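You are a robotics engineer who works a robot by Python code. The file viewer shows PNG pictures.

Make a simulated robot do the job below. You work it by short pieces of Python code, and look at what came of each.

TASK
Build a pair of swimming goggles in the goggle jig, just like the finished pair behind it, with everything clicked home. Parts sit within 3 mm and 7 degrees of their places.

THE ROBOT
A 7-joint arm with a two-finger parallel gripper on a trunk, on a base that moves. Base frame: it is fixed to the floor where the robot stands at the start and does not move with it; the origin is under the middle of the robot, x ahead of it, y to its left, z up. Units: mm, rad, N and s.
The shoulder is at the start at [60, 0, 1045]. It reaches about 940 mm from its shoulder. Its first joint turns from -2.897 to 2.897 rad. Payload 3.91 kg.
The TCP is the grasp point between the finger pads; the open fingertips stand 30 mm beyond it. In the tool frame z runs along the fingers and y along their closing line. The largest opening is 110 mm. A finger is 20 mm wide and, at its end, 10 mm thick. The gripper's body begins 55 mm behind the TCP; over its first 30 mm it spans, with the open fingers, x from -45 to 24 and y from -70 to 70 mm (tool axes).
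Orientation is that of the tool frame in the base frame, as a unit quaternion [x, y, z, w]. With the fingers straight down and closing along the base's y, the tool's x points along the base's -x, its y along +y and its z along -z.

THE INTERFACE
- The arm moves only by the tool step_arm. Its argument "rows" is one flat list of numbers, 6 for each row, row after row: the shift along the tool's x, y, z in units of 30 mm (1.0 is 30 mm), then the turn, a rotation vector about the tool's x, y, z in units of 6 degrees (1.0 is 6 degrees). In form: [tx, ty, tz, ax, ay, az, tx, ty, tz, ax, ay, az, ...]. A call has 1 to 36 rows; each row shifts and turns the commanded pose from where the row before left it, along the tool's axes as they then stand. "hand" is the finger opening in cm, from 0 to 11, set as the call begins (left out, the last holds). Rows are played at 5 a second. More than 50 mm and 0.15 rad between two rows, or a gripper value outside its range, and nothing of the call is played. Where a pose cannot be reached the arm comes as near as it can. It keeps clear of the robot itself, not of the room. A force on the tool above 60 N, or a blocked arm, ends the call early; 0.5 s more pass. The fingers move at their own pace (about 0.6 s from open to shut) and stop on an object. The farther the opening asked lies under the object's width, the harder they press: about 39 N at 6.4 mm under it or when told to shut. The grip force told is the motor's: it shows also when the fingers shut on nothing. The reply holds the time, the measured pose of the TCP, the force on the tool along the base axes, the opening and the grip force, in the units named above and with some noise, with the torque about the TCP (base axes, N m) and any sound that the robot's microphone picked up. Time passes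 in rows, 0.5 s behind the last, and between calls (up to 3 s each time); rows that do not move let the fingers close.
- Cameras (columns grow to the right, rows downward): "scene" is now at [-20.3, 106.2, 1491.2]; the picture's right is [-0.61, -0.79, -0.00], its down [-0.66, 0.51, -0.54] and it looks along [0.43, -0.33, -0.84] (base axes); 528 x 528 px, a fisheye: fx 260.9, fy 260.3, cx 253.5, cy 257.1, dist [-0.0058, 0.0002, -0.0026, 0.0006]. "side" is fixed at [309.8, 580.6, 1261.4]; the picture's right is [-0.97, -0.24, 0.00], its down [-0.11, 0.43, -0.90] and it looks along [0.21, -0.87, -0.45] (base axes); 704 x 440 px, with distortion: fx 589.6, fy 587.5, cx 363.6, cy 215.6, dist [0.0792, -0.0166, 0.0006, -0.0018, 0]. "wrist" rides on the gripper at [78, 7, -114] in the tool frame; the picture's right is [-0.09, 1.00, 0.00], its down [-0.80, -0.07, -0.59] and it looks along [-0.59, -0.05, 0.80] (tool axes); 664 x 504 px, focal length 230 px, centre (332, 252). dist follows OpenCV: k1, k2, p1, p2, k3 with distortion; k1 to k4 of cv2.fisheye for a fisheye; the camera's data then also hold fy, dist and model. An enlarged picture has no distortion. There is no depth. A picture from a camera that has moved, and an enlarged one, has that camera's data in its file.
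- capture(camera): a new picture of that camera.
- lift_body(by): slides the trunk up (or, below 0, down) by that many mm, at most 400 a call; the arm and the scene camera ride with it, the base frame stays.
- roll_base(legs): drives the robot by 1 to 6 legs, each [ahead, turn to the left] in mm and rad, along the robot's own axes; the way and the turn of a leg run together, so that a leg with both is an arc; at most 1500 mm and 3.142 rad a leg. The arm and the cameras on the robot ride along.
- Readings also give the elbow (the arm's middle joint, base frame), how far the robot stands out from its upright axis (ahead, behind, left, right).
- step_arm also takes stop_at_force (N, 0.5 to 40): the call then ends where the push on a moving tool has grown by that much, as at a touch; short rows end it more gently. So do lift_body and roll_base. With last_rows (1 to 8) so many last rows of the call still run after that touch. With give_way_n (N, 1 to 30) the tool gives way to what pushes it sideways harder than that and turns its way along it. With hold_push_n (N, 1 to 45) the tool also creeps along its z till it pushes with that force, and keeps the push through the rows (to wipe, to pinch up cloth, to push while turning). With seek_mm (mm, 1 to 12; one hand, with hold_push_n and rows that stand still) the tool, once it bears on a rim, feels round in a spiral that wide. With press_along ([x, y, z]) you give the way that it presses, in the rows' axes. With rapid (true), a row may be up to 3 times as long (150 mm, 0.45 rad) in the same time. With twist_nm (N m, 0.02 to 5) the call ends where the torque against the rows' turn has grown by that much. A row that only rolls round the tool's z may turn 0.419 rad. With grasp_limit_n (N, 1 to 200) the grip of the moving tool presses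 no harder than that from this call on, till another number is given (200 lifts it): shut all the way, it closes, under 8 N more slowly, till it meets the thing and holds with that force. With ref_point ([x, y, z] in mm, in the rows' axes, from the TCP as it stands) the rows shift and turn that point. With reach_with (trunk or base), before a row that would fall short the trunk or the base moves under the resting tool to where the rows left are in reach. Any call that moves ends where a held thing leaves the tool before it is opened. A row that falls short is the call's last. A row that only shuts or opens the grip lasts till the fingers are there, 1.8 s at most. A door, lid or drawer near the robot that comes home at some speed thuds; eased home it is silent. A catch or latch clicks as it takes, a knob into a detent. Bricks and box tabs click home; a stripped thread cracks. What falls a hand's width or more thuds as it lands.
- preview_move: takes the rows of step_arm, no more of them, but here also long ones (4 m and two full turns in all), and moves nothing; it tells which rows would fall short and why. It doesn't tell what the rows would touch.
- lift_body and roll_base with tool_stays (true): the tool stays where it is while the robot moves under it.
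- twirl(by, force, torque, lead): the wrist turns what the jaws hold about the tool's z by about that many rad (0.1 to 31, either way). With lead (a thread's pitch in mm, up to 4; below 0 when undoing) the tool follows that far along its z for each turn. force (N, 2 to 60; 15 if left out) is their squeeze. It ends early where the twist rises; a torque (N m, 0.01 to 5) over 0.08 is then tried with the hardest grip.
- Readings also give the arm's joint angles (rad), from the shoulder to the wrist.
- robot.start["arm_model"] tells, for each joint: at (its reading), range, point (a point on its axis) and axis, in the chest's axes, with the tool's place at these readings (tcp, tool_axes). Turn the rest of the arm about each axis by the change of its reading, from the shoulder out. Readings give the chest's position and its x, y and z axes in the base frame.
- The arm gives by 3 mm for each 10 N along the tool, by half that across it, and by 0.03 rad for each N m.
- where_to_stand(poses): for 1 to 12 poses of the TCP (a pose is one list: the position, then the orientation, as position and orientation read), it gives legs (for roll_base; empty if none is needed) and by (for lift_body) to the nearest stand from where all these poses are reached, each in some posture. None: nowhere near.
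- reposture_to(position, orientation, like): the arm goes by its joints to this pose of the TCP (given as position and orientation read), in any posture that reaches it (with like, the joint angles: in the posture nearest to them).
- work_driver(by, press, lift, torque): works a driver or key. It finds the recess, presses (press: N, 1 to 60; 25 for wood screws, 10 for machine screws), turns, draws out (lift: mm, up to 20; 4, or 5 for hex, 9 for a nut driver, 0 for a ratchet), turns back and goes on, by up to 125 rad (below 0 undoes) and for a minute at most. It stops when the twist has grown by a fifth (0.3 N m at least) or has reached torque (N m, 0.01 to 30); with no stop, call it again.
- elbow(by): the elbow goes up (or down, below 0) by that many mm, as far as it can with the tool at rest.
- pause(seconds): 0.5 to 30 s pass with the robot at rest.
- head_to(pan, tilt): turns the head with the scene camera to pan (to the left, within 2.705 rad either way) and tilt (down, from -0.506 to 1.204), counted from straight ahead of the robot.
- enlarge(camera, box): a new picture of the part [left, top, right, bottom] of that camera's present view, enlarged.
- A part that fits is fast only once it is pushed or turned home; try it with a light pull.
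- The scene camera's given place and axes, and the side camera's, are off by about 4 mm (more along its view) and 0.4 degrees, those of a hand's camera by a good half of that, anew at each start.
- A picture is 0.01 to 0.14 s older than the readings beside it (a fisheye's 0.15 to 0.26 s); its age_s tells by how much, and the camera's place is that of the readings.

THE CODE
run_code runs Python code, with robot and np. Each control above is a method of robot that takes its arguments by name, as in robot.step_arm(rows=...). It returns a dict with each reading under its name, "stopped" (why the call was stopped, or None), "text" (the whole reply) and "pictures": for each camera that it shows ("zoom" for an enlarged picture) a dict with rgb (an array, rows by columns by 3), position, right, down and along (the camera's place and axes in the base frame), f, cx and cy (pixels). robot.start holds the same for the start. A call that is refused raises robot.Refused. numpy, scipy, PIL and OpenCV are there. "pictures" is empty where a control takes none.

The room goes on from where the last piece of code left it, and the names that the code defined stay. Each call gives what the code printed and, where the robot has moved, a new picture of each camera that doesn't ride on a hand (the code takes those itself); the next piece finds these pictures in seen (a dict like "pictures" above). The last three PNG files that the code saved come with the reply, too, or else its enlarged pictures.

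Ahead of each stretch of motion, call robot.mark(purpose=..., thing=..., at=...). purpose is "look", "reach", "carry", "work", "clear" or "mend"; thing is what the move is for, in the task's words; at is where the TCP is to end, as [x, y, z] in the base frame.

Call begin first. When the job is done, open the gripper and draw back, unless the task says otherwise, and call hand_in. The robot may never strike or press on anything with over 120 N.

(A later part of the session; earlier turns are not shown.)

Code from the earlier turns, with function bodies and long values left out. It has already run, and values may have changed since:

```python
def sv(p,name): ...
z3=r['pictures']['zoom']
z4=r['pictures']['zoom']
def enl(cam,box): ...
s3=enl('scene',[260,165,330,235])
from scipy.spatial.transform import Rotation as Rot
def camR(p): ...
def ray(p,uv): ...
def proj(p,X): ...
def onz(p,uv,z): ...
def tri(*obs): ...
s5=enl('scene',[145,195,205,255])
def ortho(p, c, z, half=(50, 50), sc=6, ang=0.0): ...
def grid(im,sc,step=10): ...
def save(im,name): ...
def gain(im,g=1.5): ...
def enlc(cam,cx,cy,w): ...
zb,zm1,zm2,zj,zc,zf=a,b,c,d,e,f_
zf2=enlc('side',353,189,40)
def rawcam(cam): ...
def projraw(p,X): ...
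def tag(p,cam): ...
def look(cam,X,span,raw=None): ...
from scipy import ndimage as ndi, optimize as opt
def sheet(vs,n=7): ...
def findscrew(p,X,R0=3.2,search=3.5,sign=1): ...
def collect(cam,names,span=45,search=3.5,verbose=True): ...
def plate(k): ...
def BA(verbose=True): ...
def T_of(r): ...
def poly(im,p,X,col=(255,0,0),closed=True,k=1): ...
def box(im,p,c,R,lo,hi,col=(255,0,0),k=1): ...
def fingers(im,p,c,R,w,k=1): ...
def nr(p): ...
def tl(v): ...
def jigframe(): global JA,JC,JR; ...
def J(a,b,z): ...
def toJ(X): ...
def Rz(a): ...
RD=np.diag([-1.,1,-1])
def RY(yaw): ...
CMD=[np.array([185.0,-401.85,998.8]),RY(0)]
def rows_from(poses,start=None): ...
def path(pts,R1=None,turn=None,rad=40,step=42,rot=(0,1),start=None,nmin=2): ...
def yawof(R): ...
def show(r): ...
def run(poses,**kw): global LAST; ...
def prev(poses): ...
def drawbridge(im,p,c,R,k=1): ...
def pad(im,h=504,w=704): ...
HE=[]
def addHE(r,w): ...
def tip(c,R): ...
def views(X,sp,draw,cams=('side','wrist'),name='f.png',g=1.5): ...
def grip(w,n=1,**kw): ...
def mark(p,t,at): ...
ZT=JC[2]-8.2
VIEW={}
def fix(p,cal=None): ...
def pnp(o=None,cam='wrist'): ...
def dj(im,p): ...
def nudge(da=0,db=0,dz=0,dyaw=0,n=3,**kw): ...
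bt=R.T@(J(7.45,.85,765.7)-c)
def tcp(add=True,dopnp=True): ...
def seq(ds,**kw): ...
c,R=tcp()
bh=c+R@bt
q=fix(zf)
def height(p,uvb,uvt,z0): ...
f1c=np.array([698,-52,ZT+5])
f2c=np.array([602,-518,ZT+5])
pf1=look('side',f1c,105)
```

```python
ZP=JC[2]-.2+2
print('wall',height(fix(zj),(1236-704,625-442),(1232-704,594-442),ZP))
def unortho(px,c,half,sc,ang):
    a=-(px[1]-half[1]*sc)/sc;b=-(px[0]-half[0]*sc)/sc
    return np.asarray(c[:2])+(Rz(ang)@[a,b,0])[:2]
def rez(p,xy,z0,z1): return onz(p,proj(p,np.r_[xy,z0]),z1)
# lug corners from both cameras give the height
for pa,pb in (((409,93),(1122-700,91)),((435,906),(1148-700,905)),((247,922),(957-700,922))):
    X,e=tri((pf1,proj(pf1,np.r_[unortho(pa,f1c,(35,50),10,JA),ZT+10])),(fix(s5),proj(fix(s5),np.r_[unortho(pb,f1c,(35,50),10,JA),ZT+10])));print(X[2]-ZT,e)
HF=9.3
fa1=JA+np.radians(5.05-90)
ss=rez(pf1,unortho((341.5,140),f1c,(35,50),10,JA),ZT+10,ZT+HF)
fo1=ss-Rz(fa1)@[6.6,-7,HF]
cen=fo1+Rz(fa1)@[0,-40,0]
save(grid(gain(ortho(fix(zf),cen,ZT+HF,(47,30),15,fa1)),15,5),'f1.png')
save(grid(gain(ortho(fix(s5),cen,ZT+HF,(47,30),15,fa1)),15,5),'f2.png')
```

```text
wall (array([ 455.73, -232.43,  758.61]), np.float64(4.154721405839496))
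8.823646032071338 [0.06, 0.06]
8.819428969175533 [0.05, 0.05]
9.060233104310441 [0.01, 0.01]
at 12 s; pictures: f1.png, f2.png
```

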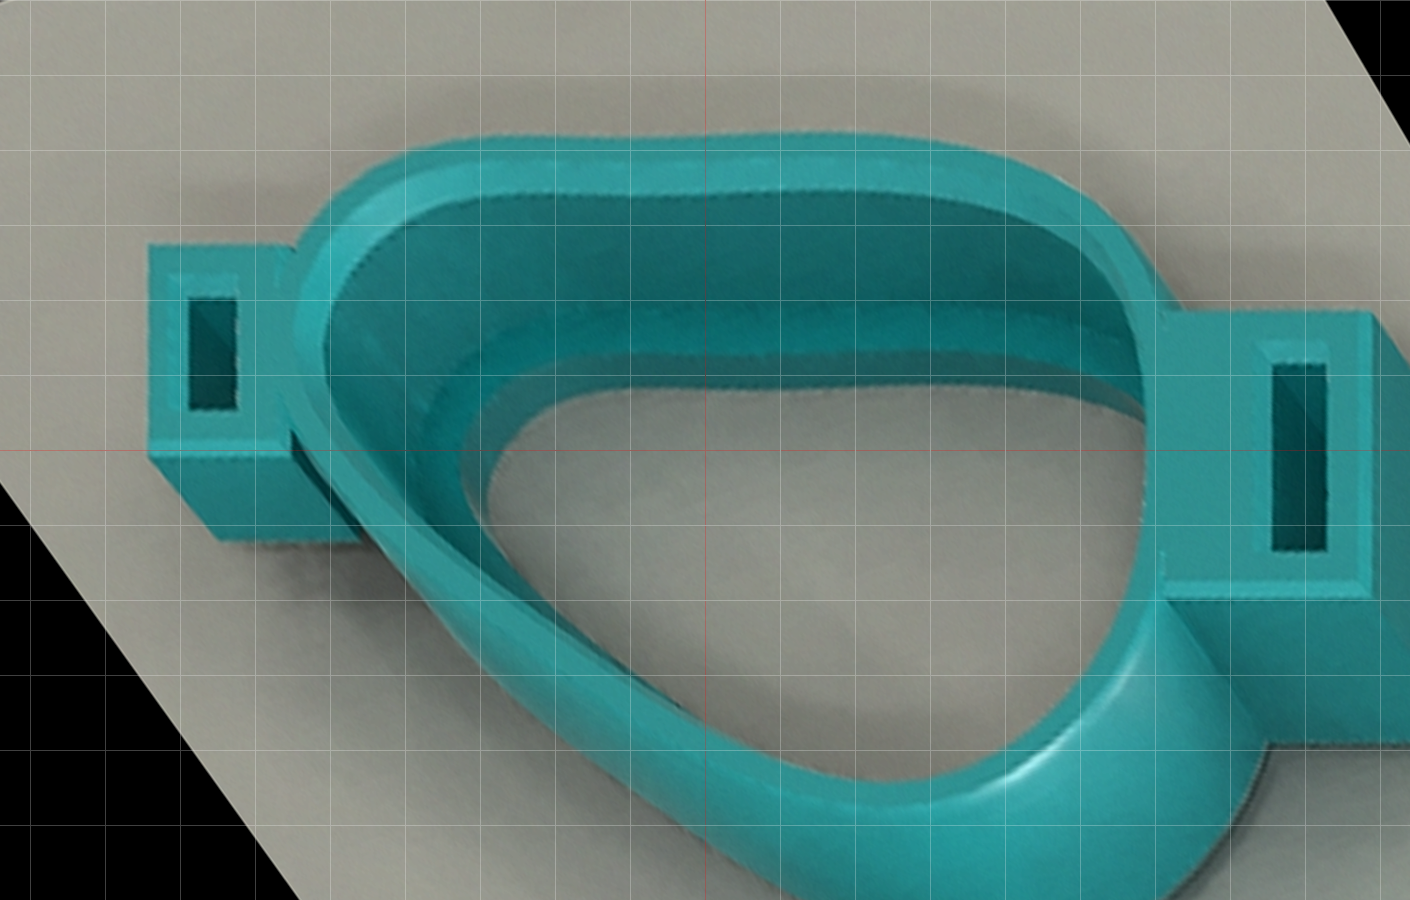

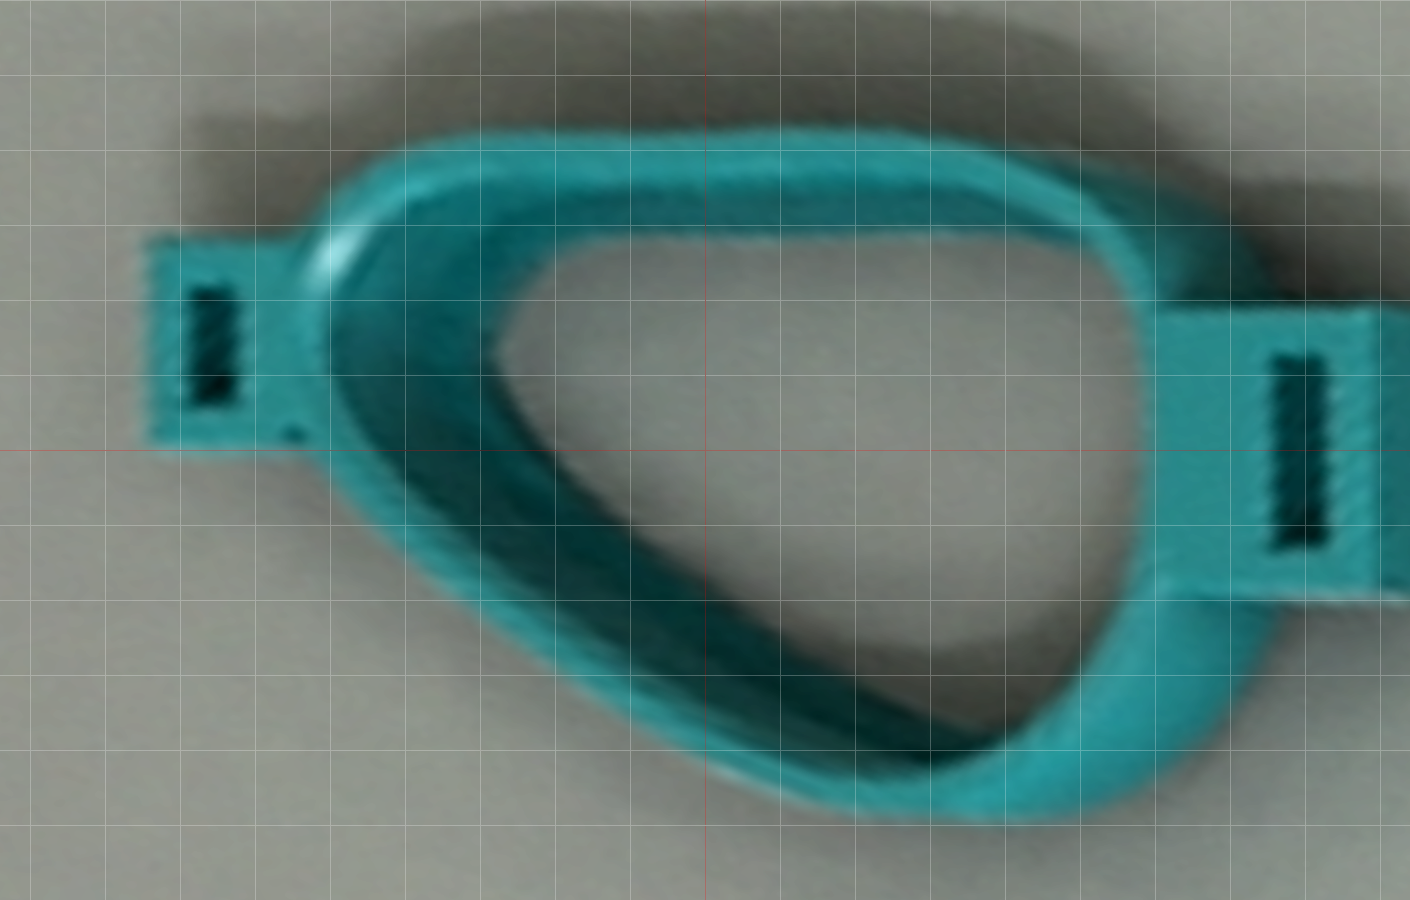

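```python
from scipy.interpolate import splprep,splev
px=np.array([(293,335),(305,270),(345,215),(400,177),(480,158),(630,160),(830,156),(950,167),(1030,193),(1090,235),(1125,300),(1143,380),(1146,450),(1140,540),(1120,615),(1080,682),(1020,740),(950,772),(885,781),(820,772),(750,747),(680,709),(600,655),(520,600),(440,540),(380,485),(330,425),(300,375),(293,335)],float)
ab=np.c_[(450-px[:,1])/15-.67,40+(px[:,0]-705)/15+.47]
def mkring(ab,s=.25):
    tck,u=splprep(ab.T,s=s,per=True);t=np.linspace(0,1,120,endpoint=False)
    P=np.array(splev(t,tck)).T;d=np.array(splev(t,tck,der=1)).T;n=np.c_[d[:,1],-d[:,0]];n/=np.linalg.norm(n,axis=1)[:,None]
    if np.mean(np.sum((P-P.mean(0))*n,1))<0:n=-n
    return P,n
RP,RN=mkring(ab)
def ring(off,z,s):
    P=RP+off*RN;return np.c_[P[:,0],s*P[:,1],np.full(len(P),z)]
def rect(a,b,ha,hb,z,s): return np.array([[a-ha,s*(b-hb),z],[a+ha,s*(b-hb),z],[a+ha,s*(b+hb),z],[a-ha,s*(b+hb),z]])
HF=9.0
def framelines(s): return [ring(0,HF,s),ring(1.5,HF,s),rect(6.6,7,4.53,2.33,HF,s),rect(-.4,79.44,7,2.5,HF,s),rect(6.6,7.8,6.53,4.5,HF,s),rect(-.4,77.7,9.03,6.25,HF,s)]
def drawframe(im,p,o,R,s,col=(255,0,0)):
    for L in framelines(s): poly(im,p,L@R.T+o,col)
ss=rez(fix(zf),unortho((203,341),cen,(47,30),15,fa1),ZT+9.3,ZT+HF);fo1=ss-Rz(fa1)@[6.6,-7,HF]
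GA,GB=-1.65,46.5
g=fo1+Rz(fa1)@[GA,-GB,34.0];print(g,np.degrees(fa1))
mark('clear','nose bridge',CMD[0]+[0,0,30])
P=path([CMD[0]+[0,0,50],g+[0,0,60],g+[0,0,22]],RY(fa1+np.pi/2),rad=35,rot=(.15,.85))
r=grip(2.0)
mark('reach','right frame',g)
r=run(P,hand=6.0)
c,R=tcp();print(tip(c,R)-tip(*CMD))
ps=views(fo1+Rz(fa1)@[0,-43,5],115,lambda im,p:(drawframe(im,p,fo1,Rz(fa1),-1),fingers(im,p,c,R,60)))
views(J(6.6,0,JC[2]+8),45,lambda im,p:(drawbridge(im,p,J(6.6,0,JC[2]-.2),JR),),cams=('side',),name='b.png');
```

```text
[696.32 -47.72 782.61] -96.09340456135175
t 12.5 stop None pos [ 477.7 -216.3  799.9] J [  5.1   0.2 769.9] yaw -11.36 err [-0.25  0.3   1.01] [-0.1   0.13 -0.24] F [-0.1, 0.9, 0.9] T [0.02, 0.01, 0.0] w 20.3 0.0 q [-1.932, -1.061, -2.152, 1.951, -1.21, 0.895, 0.654]
    {'mean force': [0.26, -0.05, 0.06], "joints allow a turn about the tool's z of": [2.618, -3.665]}
t 15.1 stop None pos [696.1 -47.5 804.5] J [186.76 208.03 774.5 ] yaw -6.31 err [-0.22  0.22 -0.11] [ 0.12  0.11 -0.22] F [0.0, 0.2, 0.3] T [0.0, 0.01, 0.02] w 60.4 0.0 q [-2.569, -1.3, -2.117, 1.237, -1.1, 1.175, 0.602]
    {"joints allow a turn about the tool's z of": [2.618, -3.665]}
pnp 2 [0.02 0.26 0.25] [-0.   -0.04  0.04] cost 0.5
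[-0.89  0.91 -0.36]
at 15 s; pictures: scene, side, f.png, b.png
```

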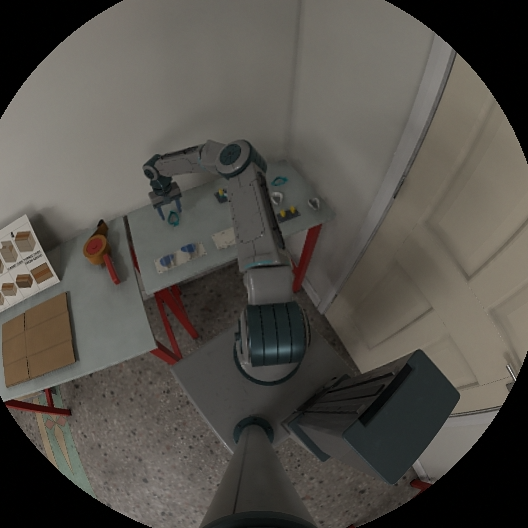

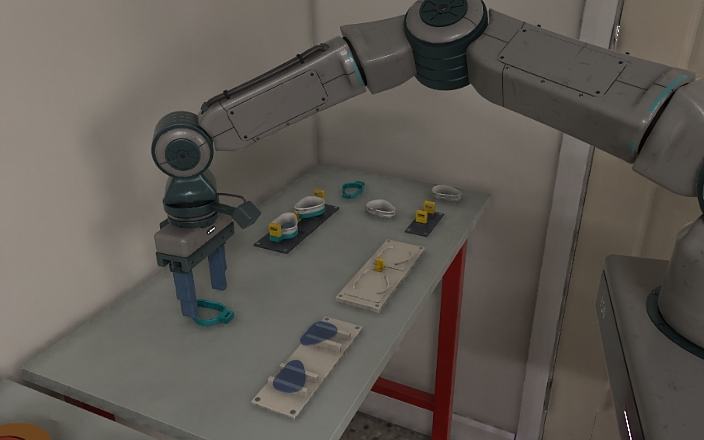

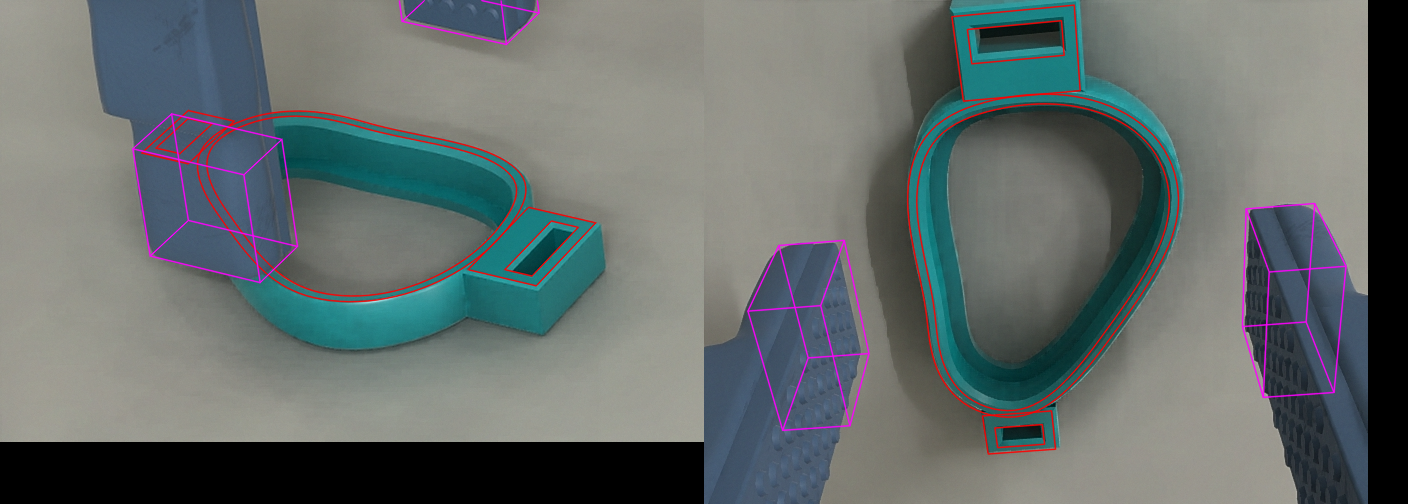

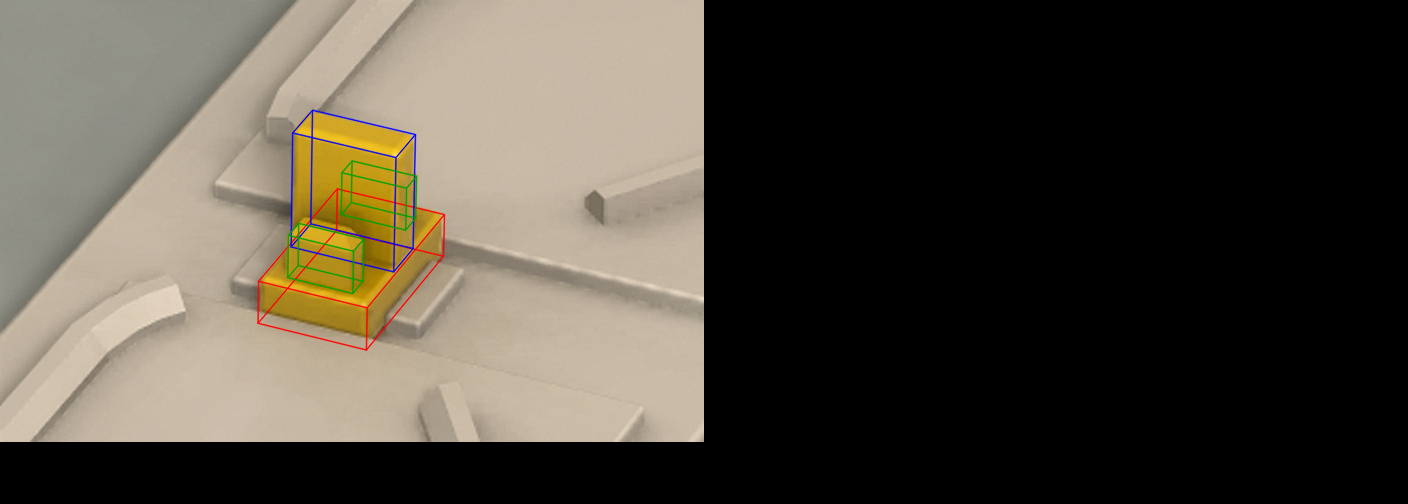

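```python
r=run(path([g+[0.3,-.3,0]],step=12))
c,R=tcp();print(tip(c,R)-tip(*CMD),tip(c,R)[2]-ZT)
if abs(tip(c,R)[2]-ZT-4)<1.2:
    r=grip(0,n=2,grasp_limit_n=25)
c,R=tcp()
ps=views(fo1+Rz(fa1)@[0,-43,5],115,lambda im,p:(drawframe(im,p,fo1,Rz(fa1),-1),fingers(im,p,c,R,r['width']+1)))
```

```text
t 15.9 stop None pos [695.9 -47.1 783.4] J [186.48 208.38 753.4 ] yaw -6.31 err [-0.72  0.92  0.79] [ 0.12  0.11 -0.22] F [-0.5, 0.7, 0.8] T [-0.01, 0.01, 0.0] w 60.4 0.1 q [-2.576, -1.33, -2.133, 1.229, -1.117, 1.15, 0.604]
    {"joints allow a turn about the tool's z of": [2.443, -3.665]}
pnp 2 [-0.26 -0.92  1.18] [-0.15 -0.02 -0.06] cost 4.5
[-0.61  0.86 -0.07] 3.9276268819867255
t 17.0 stop None pos [696.2 -47.1 783.1] J [186.78 208.44 753.1 ] yaw -6.31 err [-0.42  0.92  0.49] [ 0.12  0.11 -0.22] F [0.4, 0.8, -0.1] T [-0.01, -0.02, 0.02] w 44.5 22.8 q [-2.576, -1.332, -2.135, 1.227, -1.117, 1.15, 0.604]
    {'mean force': [0.02, 0.15, -0.06], "joints allow a turn about the tool's z of": [2.443, -3.665]}
pnp 2 [-0.25 -1.05  0.91] [-0.16 -0.02 -0.06] cost 4.3
at 17 s; pictures: scene, side, f.png
```

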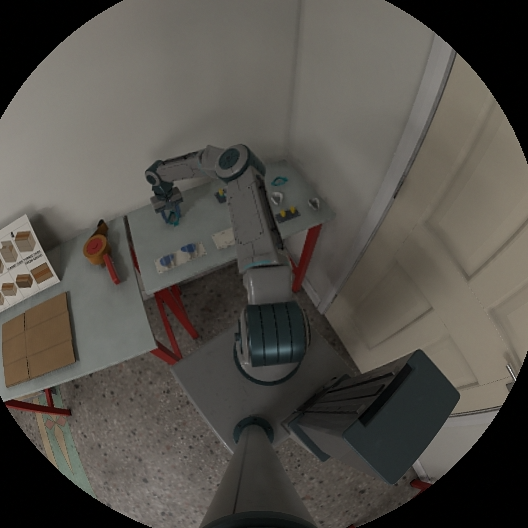

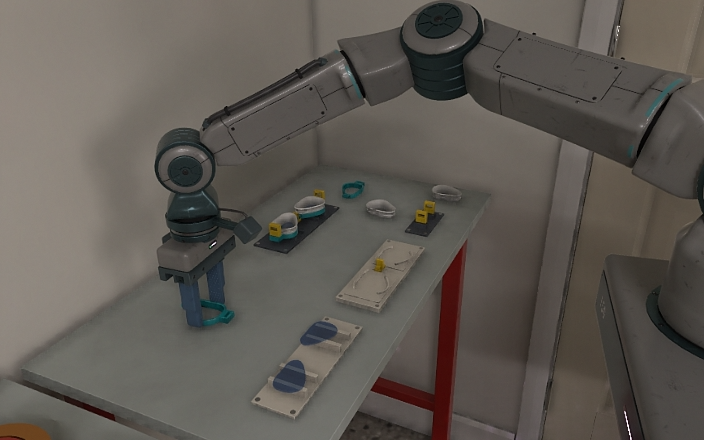

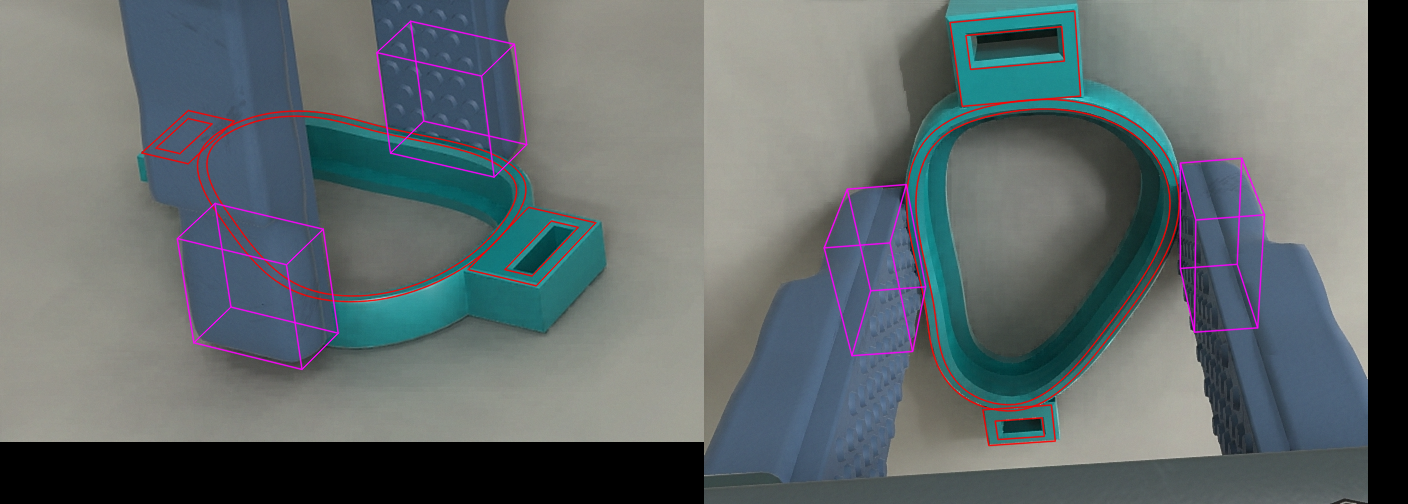

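```python
held=(R.T@(fo1-c),R.T@Rz(fa1))
tg=J(GA,-GB,ZP+34)
mark('carry','right frame',tg)
hv=tg+JR@[0,-2.5,10]
r=run(path([CMD[0]+[0,0,60],hv+[0,0,45],hv],RY(JA+np.pi/2),rad=28,rot=(.08,.8)))
c,R=tcp();fo,fR=c+R@held[0],R@held[1];print(toJ(fo),np.degrees(Rot.from_matrix(JR.T@fR).as_rotvec()))
def multi(specs,draw,name='f.png',g=1.5):
    ims=[];ps=[]
    for cam,X,sp in specs:
        p=look(cam,X,sp);ps.append(p)
        if p is None: ims.append(np.zeros((504,704,3),np.uint8));continue
        im=gain(p['rgb'],g).copy();draw(im,p);ims.append(pad(im))
    save(sheet(ims,2),name);return ps
def redraw(ps,draw,name='f.png',g=1.5):
    ims=[]
    for p in ps:
        im=gain(p['rgb'],g).copy();draw(im,p);ims.append(pad(im))
    save(sheet(ims,2),name)
def fspec(fo,fR,s): return [('wrist',fo+fR@[6.6,s*10,8],42),('wrist',fo+fR@[0,s*72,8],45),('side',fo+fR@[0,s*43,8],70),('wrist',fo+fR@[0,s*45,8],110)]
ps=multi(fspec(fo,fR,-1),lambda im,p:drawframe(im,p,fo,fR,-1))
```

```text
t 20.8 stop None pos [ 461.2 -263.   803.3] J [ -2.07 -48.81 773.3 ] yaw 78.80 err [-0.37  0.27  0.69] [ 0.15 -0.18 -0.05] F [0.7, -0.3, -0.4] T [0.02, 0.02, 0.03] w 44.5 22.7 q [-1.744, -1.227, -1.967, 1.918, -1.354, 1.094, -0.976]
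    {"joints allow a turn about the tool's z of": [4.189, -1.92]}
pnp 4 [-0.1  -0.16 -0.79] [-0.12  0.02 -0.12] cost 2.8
[  0.74  -2.4  768.72] [ 0.07 -0.21  0.08]
at 21 s; pictures: scene, side, f.png
```

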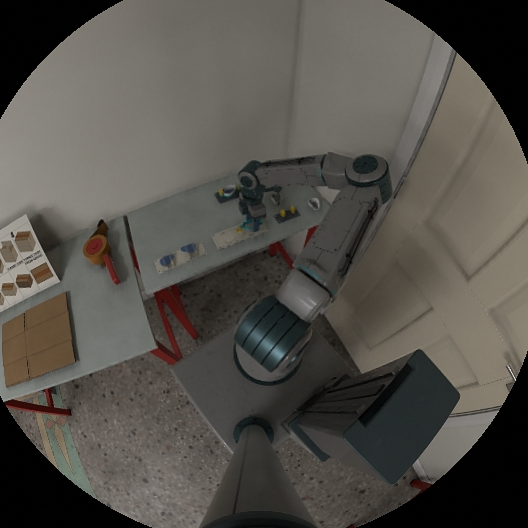

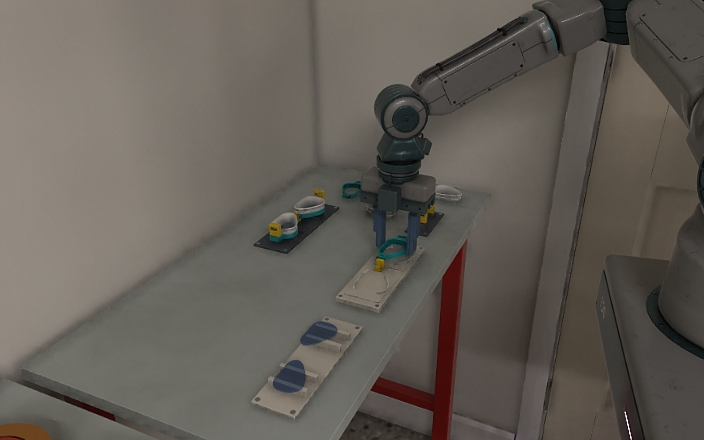

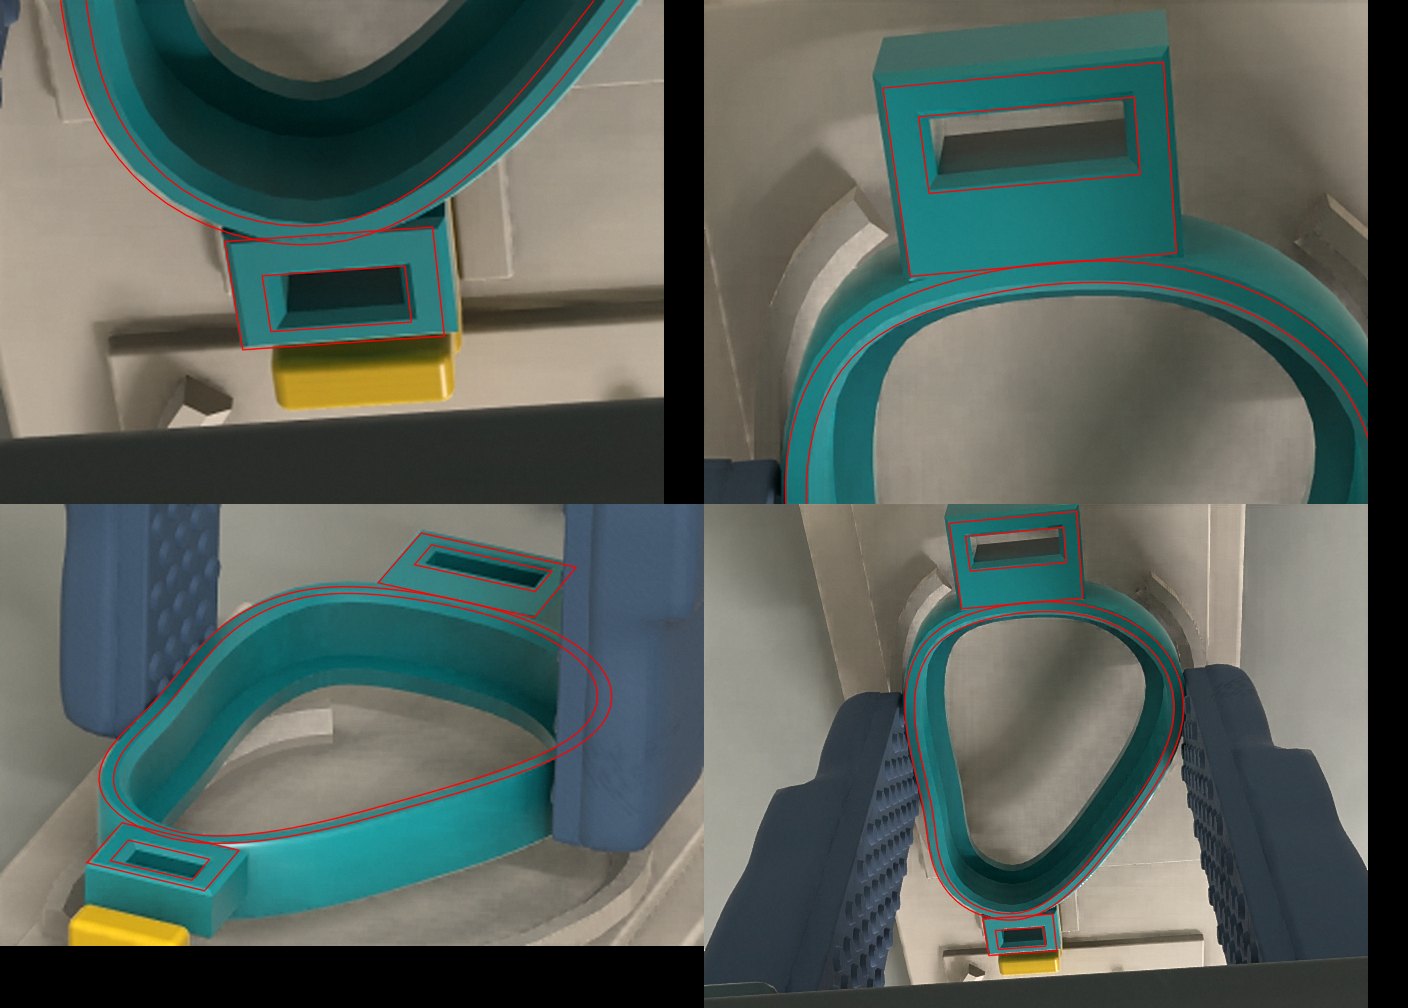

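```python
def adjust(fo,fR,pts,dl):
    # pts: local points, dl: their seen shifts in local axes -> planar rigid correction
    P=np.array(pts,float);Q=P+np.array(dl,float);pm,qm=P.mean(0),Q.mean(0)
    a,b=P-pm,Q-qm;th=np.arctan2(np.sum(a[:,0]*b[:,1]-a[:,1]*b[:,0]),np.sum(a[:,:2]*b[:,:2]))
    return fo+fR@(qm-Rz(th)@pm),fR@Rz(th)
fo,fR=adjust(fo,fR,[(6.6,-7,9),(0,-79,9)],[(-.33,-.1,0),(0,0,0)])
held=(R.T@(fo-c),R.T@fR)
def ferr(s):
    global c,R,fo,fR
    c,R=tcp();fo,fR=c+R@held[0],R@held[1]
    print('small slot',toJ(fo+fR@[6.6,s*7,0])-[6.6,s*7,ZP],'mid',toJ(fo+fR@[0,s*46,0])-[0,s*46,ZP],'rot',np.degrees(Rot.from_matrix(JR.T@fR).as_rotvec()))
ferr(-1)
r=nudge(-.6,2.45,-3,-.3)
ferr(-1)
ps=multi(fspec(fo,fR,-1),lambda im,p:(drawframe(im,p,fo,fR,-1)))
```

```text
small slot [ 0.43 -2.43 10.13] mid [ 0.65 -2.46 10.05] rot [ 0.07 -0.21  0.33]
t 21.7 stop None pos [ 460.8 -259.4  801.8] J [ -3.15 -45.35 771.8 ] yaw 78.80 err [-0.66  1.35  2.19] [ 0.15 -0.18  0.25] F [0.7, 0.1, -0.1] T [0.01, 0.0, -0.01] w 44.5 23.2 q [-1.745, -1.229, -1.969, 1.927, -1.358, 1.091, -0.965]
    {"joints allow a turn about the tool's z of": [4.189, -2.094]}
pnp 3 [-0.61 -0.01  1.14] [-0.05 -0.02 -0.08] cost 2.8
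small slot [-0.93  0.63  7.79] mid [-0.73  0.6   7.73] rot [ 0.05 -0.25  0.3 ]
at 22 s; pictures: scene, side, f.png
```

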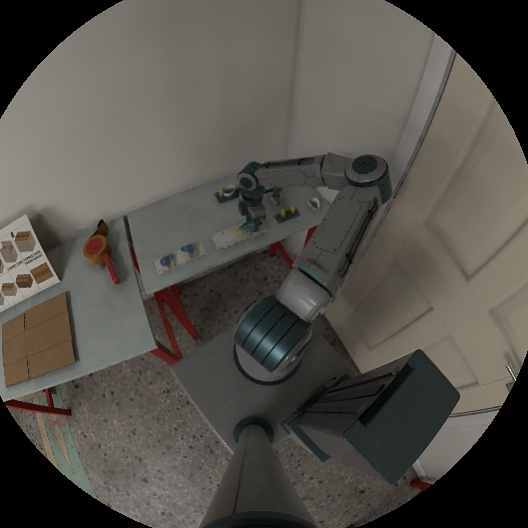

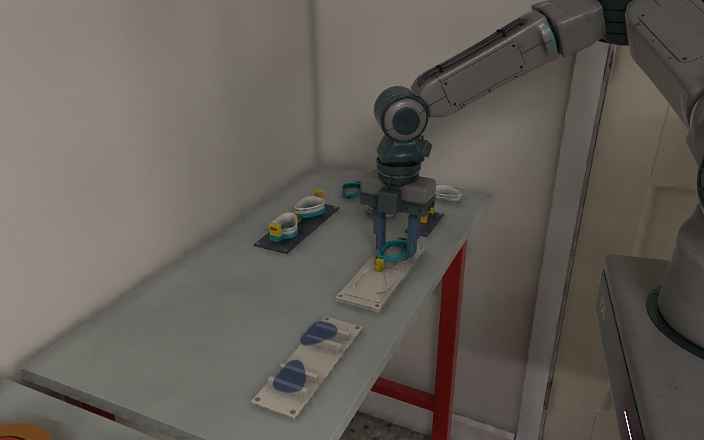

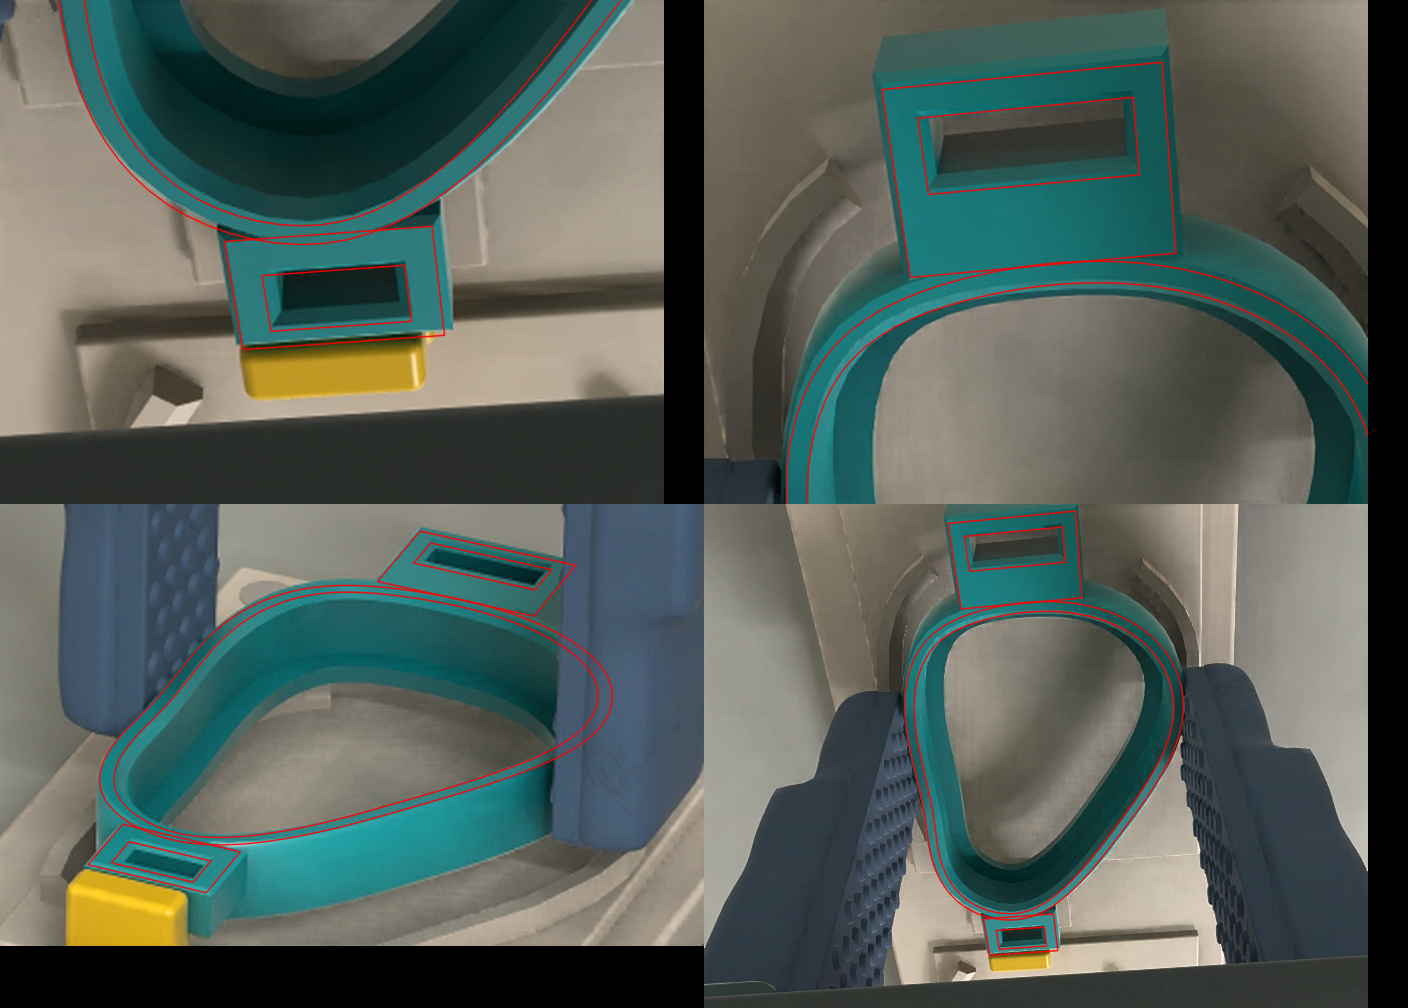

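```python
r=seq([(.6,-.35,-.7)]+[(0,0,-1.2)]*6,stop_at_force=4)
ferr(-1)
if r['stopped']: CMD[0][2]=c[2]-0.3*r['contact_force'][2]-0.4
ps=multi(fspec(fo,fR,-1),lambda im,p:(drawframe(im,p,J(0,0,ZP),JR,-1)))
```

```text
t 23.4 stop None pos [ 461.9 -261.1  794.7] J [ -1.75 -46.81 764.7 ] yaw 78.80 err [-0.08  0.11  2.99] [ 0.06 -0.25  0.25] F [1.6, 0.3, 3.7] T [-0.02, 0.0, 0.03] w 44.5 22.9 q [-1.751, -1.239, -1.981, 1.922, -1.37, 1.084, -0.963]
    {"joints allow a turn about the tool's z of": [4.189, -2.094]}
pnp 3 [-0.09 -0.41  0.77] [-0.03  0.02 -0.07] cost 1.7
small slot [-0.26  0.02  1.78] mid [-0.03 -0.02  1.67] rot [ 0.13 -0.21  0.34]
at 23 s; pictures: scene, side, f.png
```

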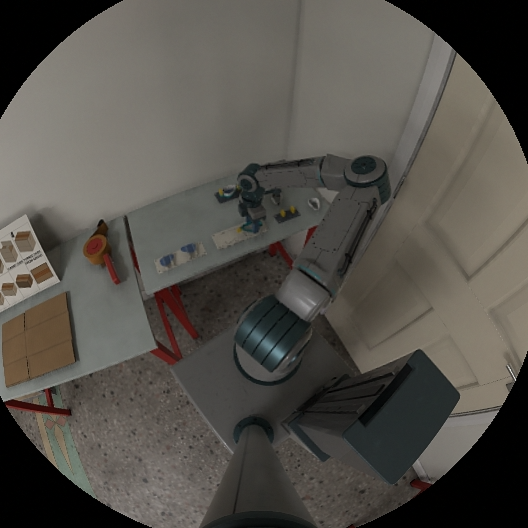

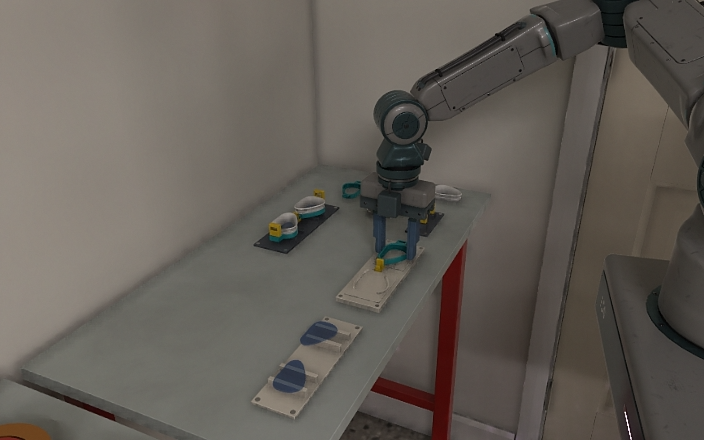

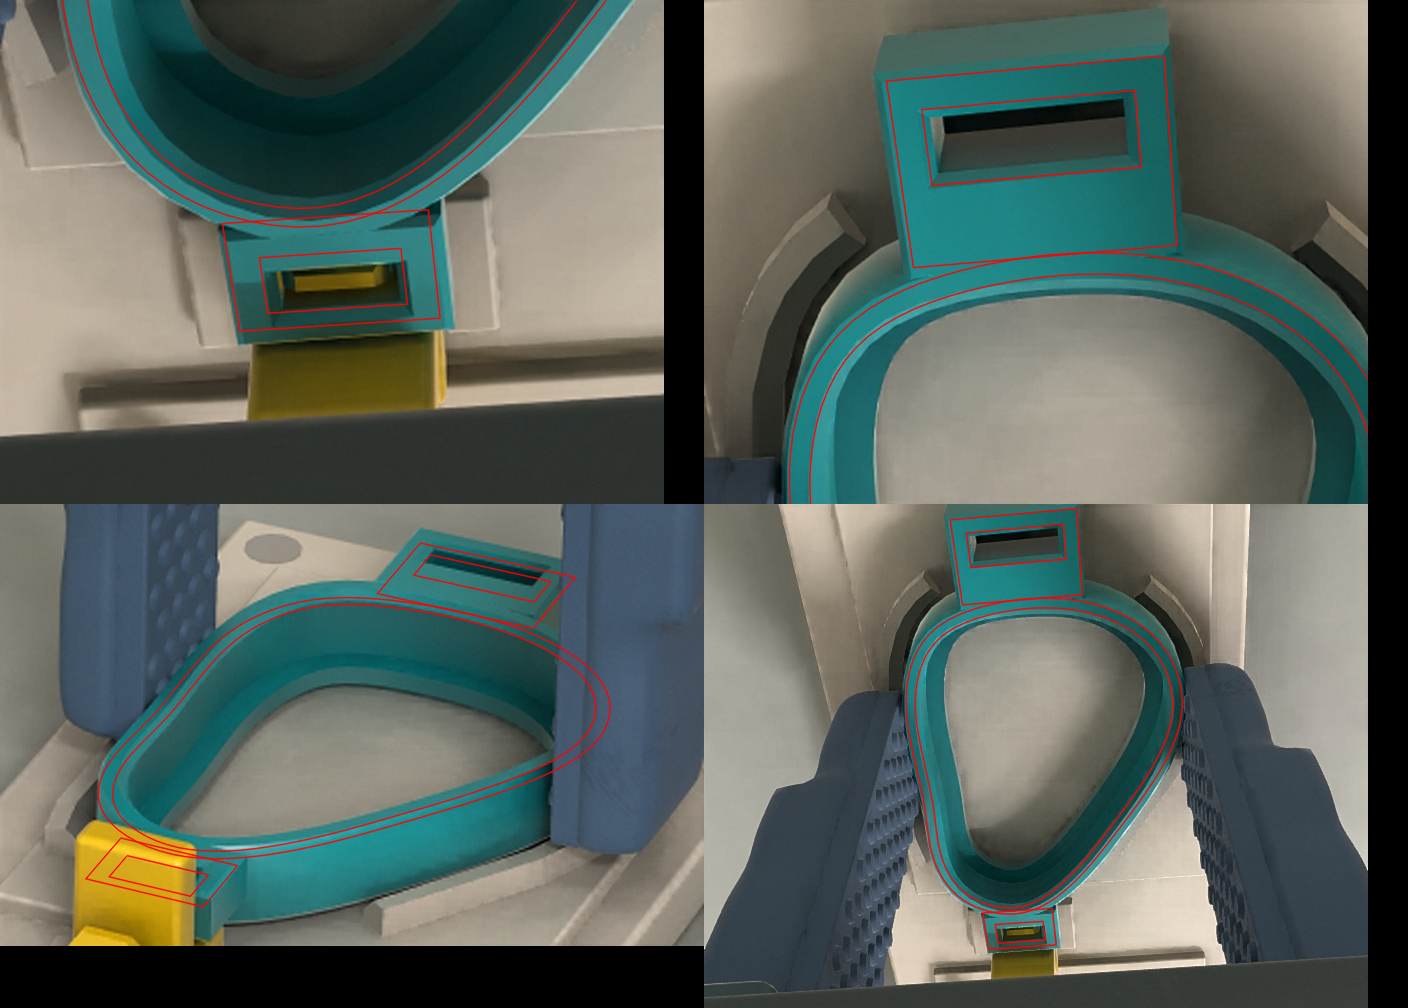

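```python
print(r['text'])
ps=multi([('side',J(-24,-42,ZP+4),28),('side',J(22,-36,ZP+4),28),('scene',J(-20,-45,ZP+4),60),('wrist',J(-22,-55,ZP+4),35)],lambda im,p:None,g=1.8)
```

```text
time: 23.4
position: [461.9, -261.1, 794.7]
orientation: [-0.635, 0.773, -0.001, 0.002]
contact_force: [1.6, 0.3, 3.7]
torque: [-0.02, 0.0, 0.03]
width: 44.5
finger_force: 22.9
joint angles: [-1.751, -1.239, -1.981, 1.922, -1.37, 1.084, -0.963]
elbow: [157.9, -349.5, 1154.5]
joints allow a turn about the tool's z of: [4.189, -2.094]
trunk travel left (down, up): [-491.0, 119.0]
robot x, y, heading: [0.7, 3.1, -0.002]
stands out: [521.0, 250.0, 258.0, 430.0]
chest position: [1.4, -0.9, 1045.6]
chest axes: [[1.0, 0.0002, 0.0001], [-0.0002, 1.0, -0.0001], [-0.0001, 0.0001, 1.0]]
head pan, tilt: [-0.66, 0.995]
at 23 s; pictures: f.png
```

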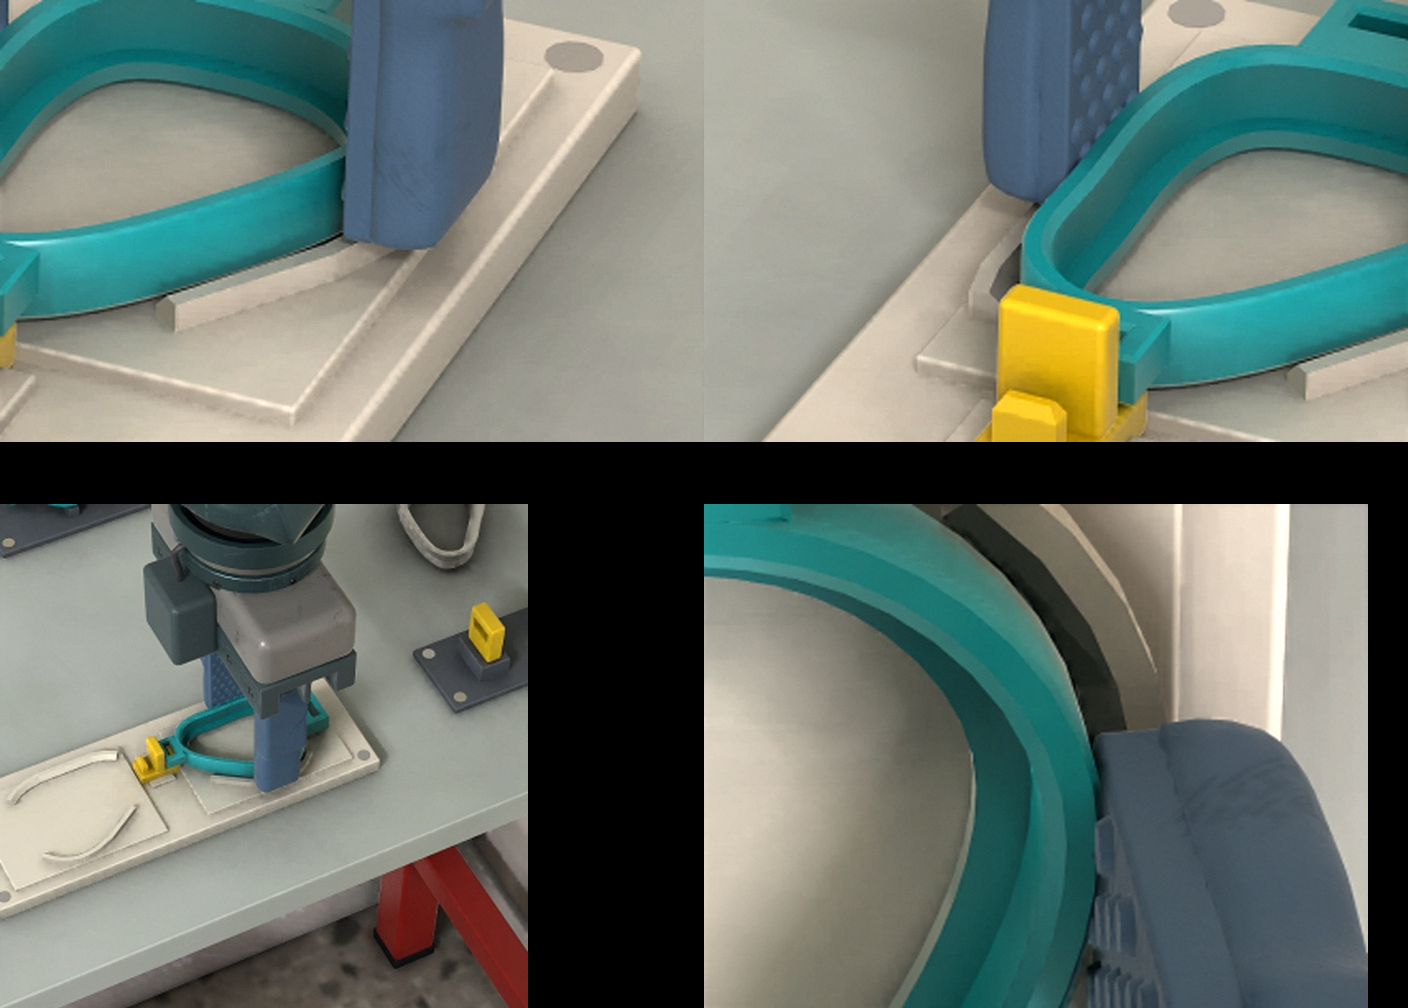

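```python
mark('work','right frame',J(6.6,-15,ZP+39))
c_=CMD[0].copy();Rc_=CMD[1].copy()
r=run([(c_+[0,0,1.5],Rc_),(c_+[0,0,3],Rc_),(c_+[0,0,9],Rc_),(c_+JR@[1,4,15],Rc_)][0:0]+[(c_,Rc_),(c_+[0,0,5],Rc_),(c_+JR@[0,1,11],Rc_),(c_+JR@[1,5,15],Rc_)],hand=5.4)
r=run(path([J(6.6,-15.3,ZP+46)],step=15),hand=0)
c,R=tcp();print(toJ(tip(c,R)))
ps=multi([('side',J(0,-40,ZP+6),70),('wrist',J(0,-50,ZP+6),100)],lambda im,p:(drawframe(im,p,J(0,0,ZP),JR,-1)))
```

```text
t 24.9 stop None pos [ 464.3 -257.   807.7] J [ -0.18 -42.32 777.7 ] yaw 78.48 err [ 0.38 -0.5   0.99] [-0.02 -0.16 -0.07] F [-0.1, 0.2, -0.1] T [0.02, 0.01, -0.02] w 53.1 0.1 q [-1.751, -1.216, -1.958, 1.93, -1.346, 1.096, -0.955]
    {"joints allow a turn about the tool's z of": [4.189, -2.094]}
t 25.8 stop None pos [ 476.1 -231.9  806.3] J [  6.54 -15.42 776.3 ] yaw 78.48 err [-0.08 -0.1   1.69] [-0.02 -0.16 -0.07] F [-0.2, 0.4, 0.2] T [-0.01, -0.02, 0.02] w 29.4 0.1 q [-1.805, -1.218, -1.96, 1.937, -1.353, 1.094, -0.892]
    {"joints allow a turn about the tool's z of": [4.189, -2.094]}
pnp 3 [ 0.36 -0.54  0.02] [0.03 0.   0.33] cost 8.5
[  5.65 -15.58 776.2 ]
at 27 s; pictures: scene, side, f.png
```

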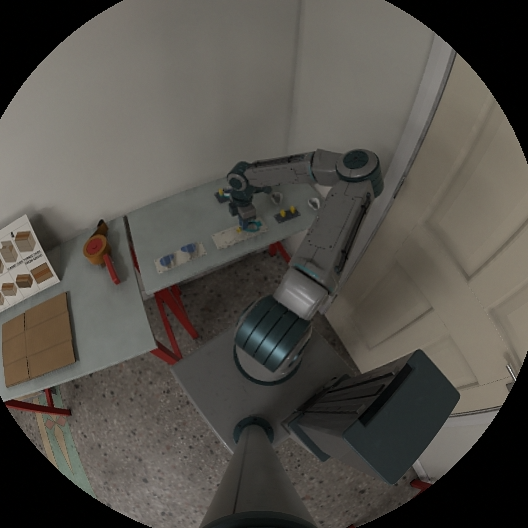

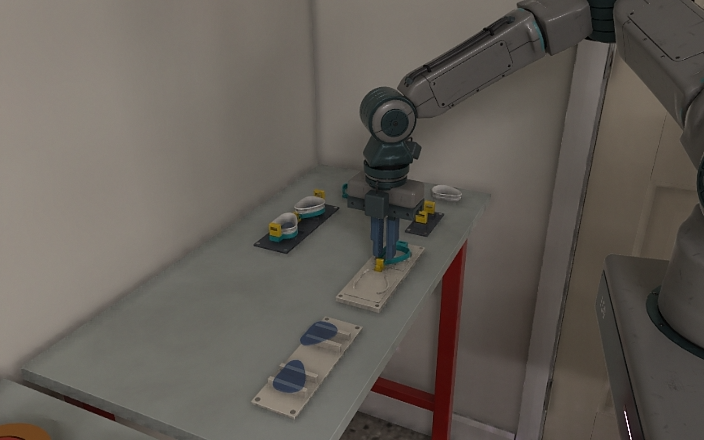

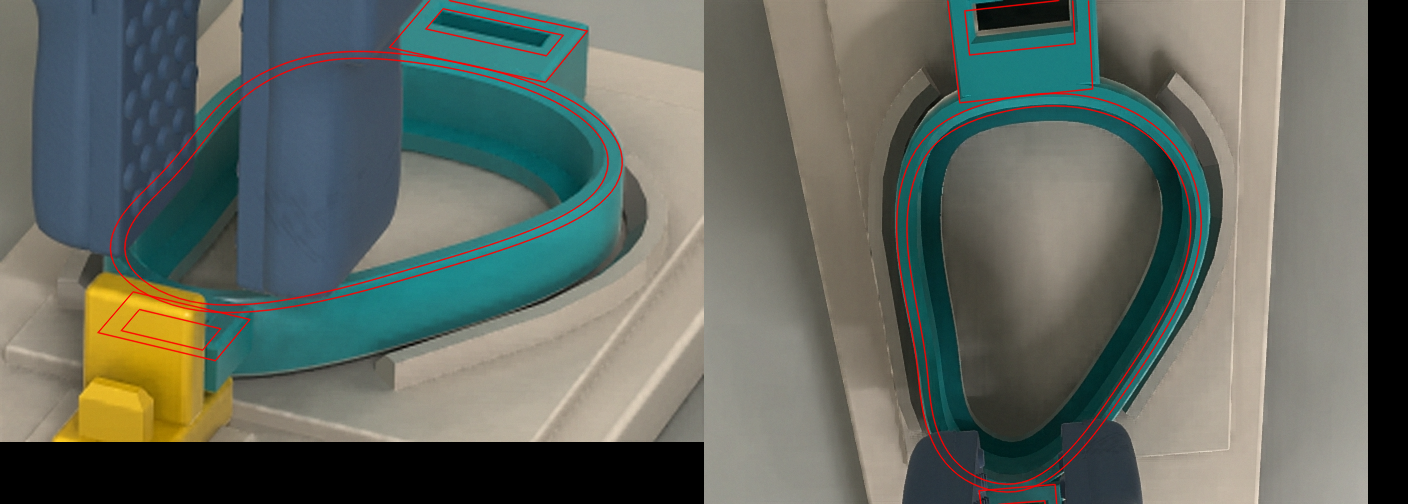

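```python
def snd(r): return [l for l in r['text'].split('\n') if not any(l.startswith(k) for k in('time','position','orientation','contact_force','torque','width','finger_force','joint','elbow','trunk','robot x','stands','chest','head'))]
c,R=tcp();print(toJ(tip(c,R)),c-CMD[0])
r=seq([(.3,.3,-3),(0,0,-3)]+[(0,0,-1.5)]*7,hand=0,grasp_limit_n=200,stop_at_force=25)
print(snd(r))
c,R=tcp();print(toJ(tip(c,R))-[0,0,ZP])
ps=multi([('side',J(0,-40,ZP+6),70),('wrist',J(0,-50,ZP+6),100)],lambda im,p:(drawframe(im,p,J(0,0,ZP),JR,-1)))
```

```text
pnp 3 [-1.04  0.56  1.29] [-0.   -0.04 -0.01] cost 4.2
[  5.57 -16.19 775.13] [-1.21 -0.65  0.52]
t 29.2 stop stopped in row 9: the force on the tool changed by as much as was asked; the commanded pose now lies on the row's line, as far along as the tool got pos [ 477.2 -230.3  798.6] J [  7.31 -13.63 768.6 ] yaw 78.48 err [ 0.67  1.26 10.49] [-0.02 -0.16 -0.07] F [-0.1, -1.8, 3.4] T [-0.05, -0.01, -0.01] w 0.0 30.3 q [-1.836, -1.183, -2.018, 1.93, -1.323, 1.035, -0.902]
    {"joints allow a turn about the tool's z of": [4.189, -2.094], 'stopped in row 9': "the force on the tool changed by as much as was asked; the commanded pose now lies on the row's line, as far along as the tool got"}
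["stopped in row 9: the force on the tool changed by as much as was asked; the commanded pose now lies on the row's line, as far along as the tool got"]
pnp 3 [-1.76 -0.58  0.52] [-0.04  0.01 -0.03] cost 3.9
[  7.73 -15.06  10.16]
at 29 s; pictures: scene, side, f.png
```

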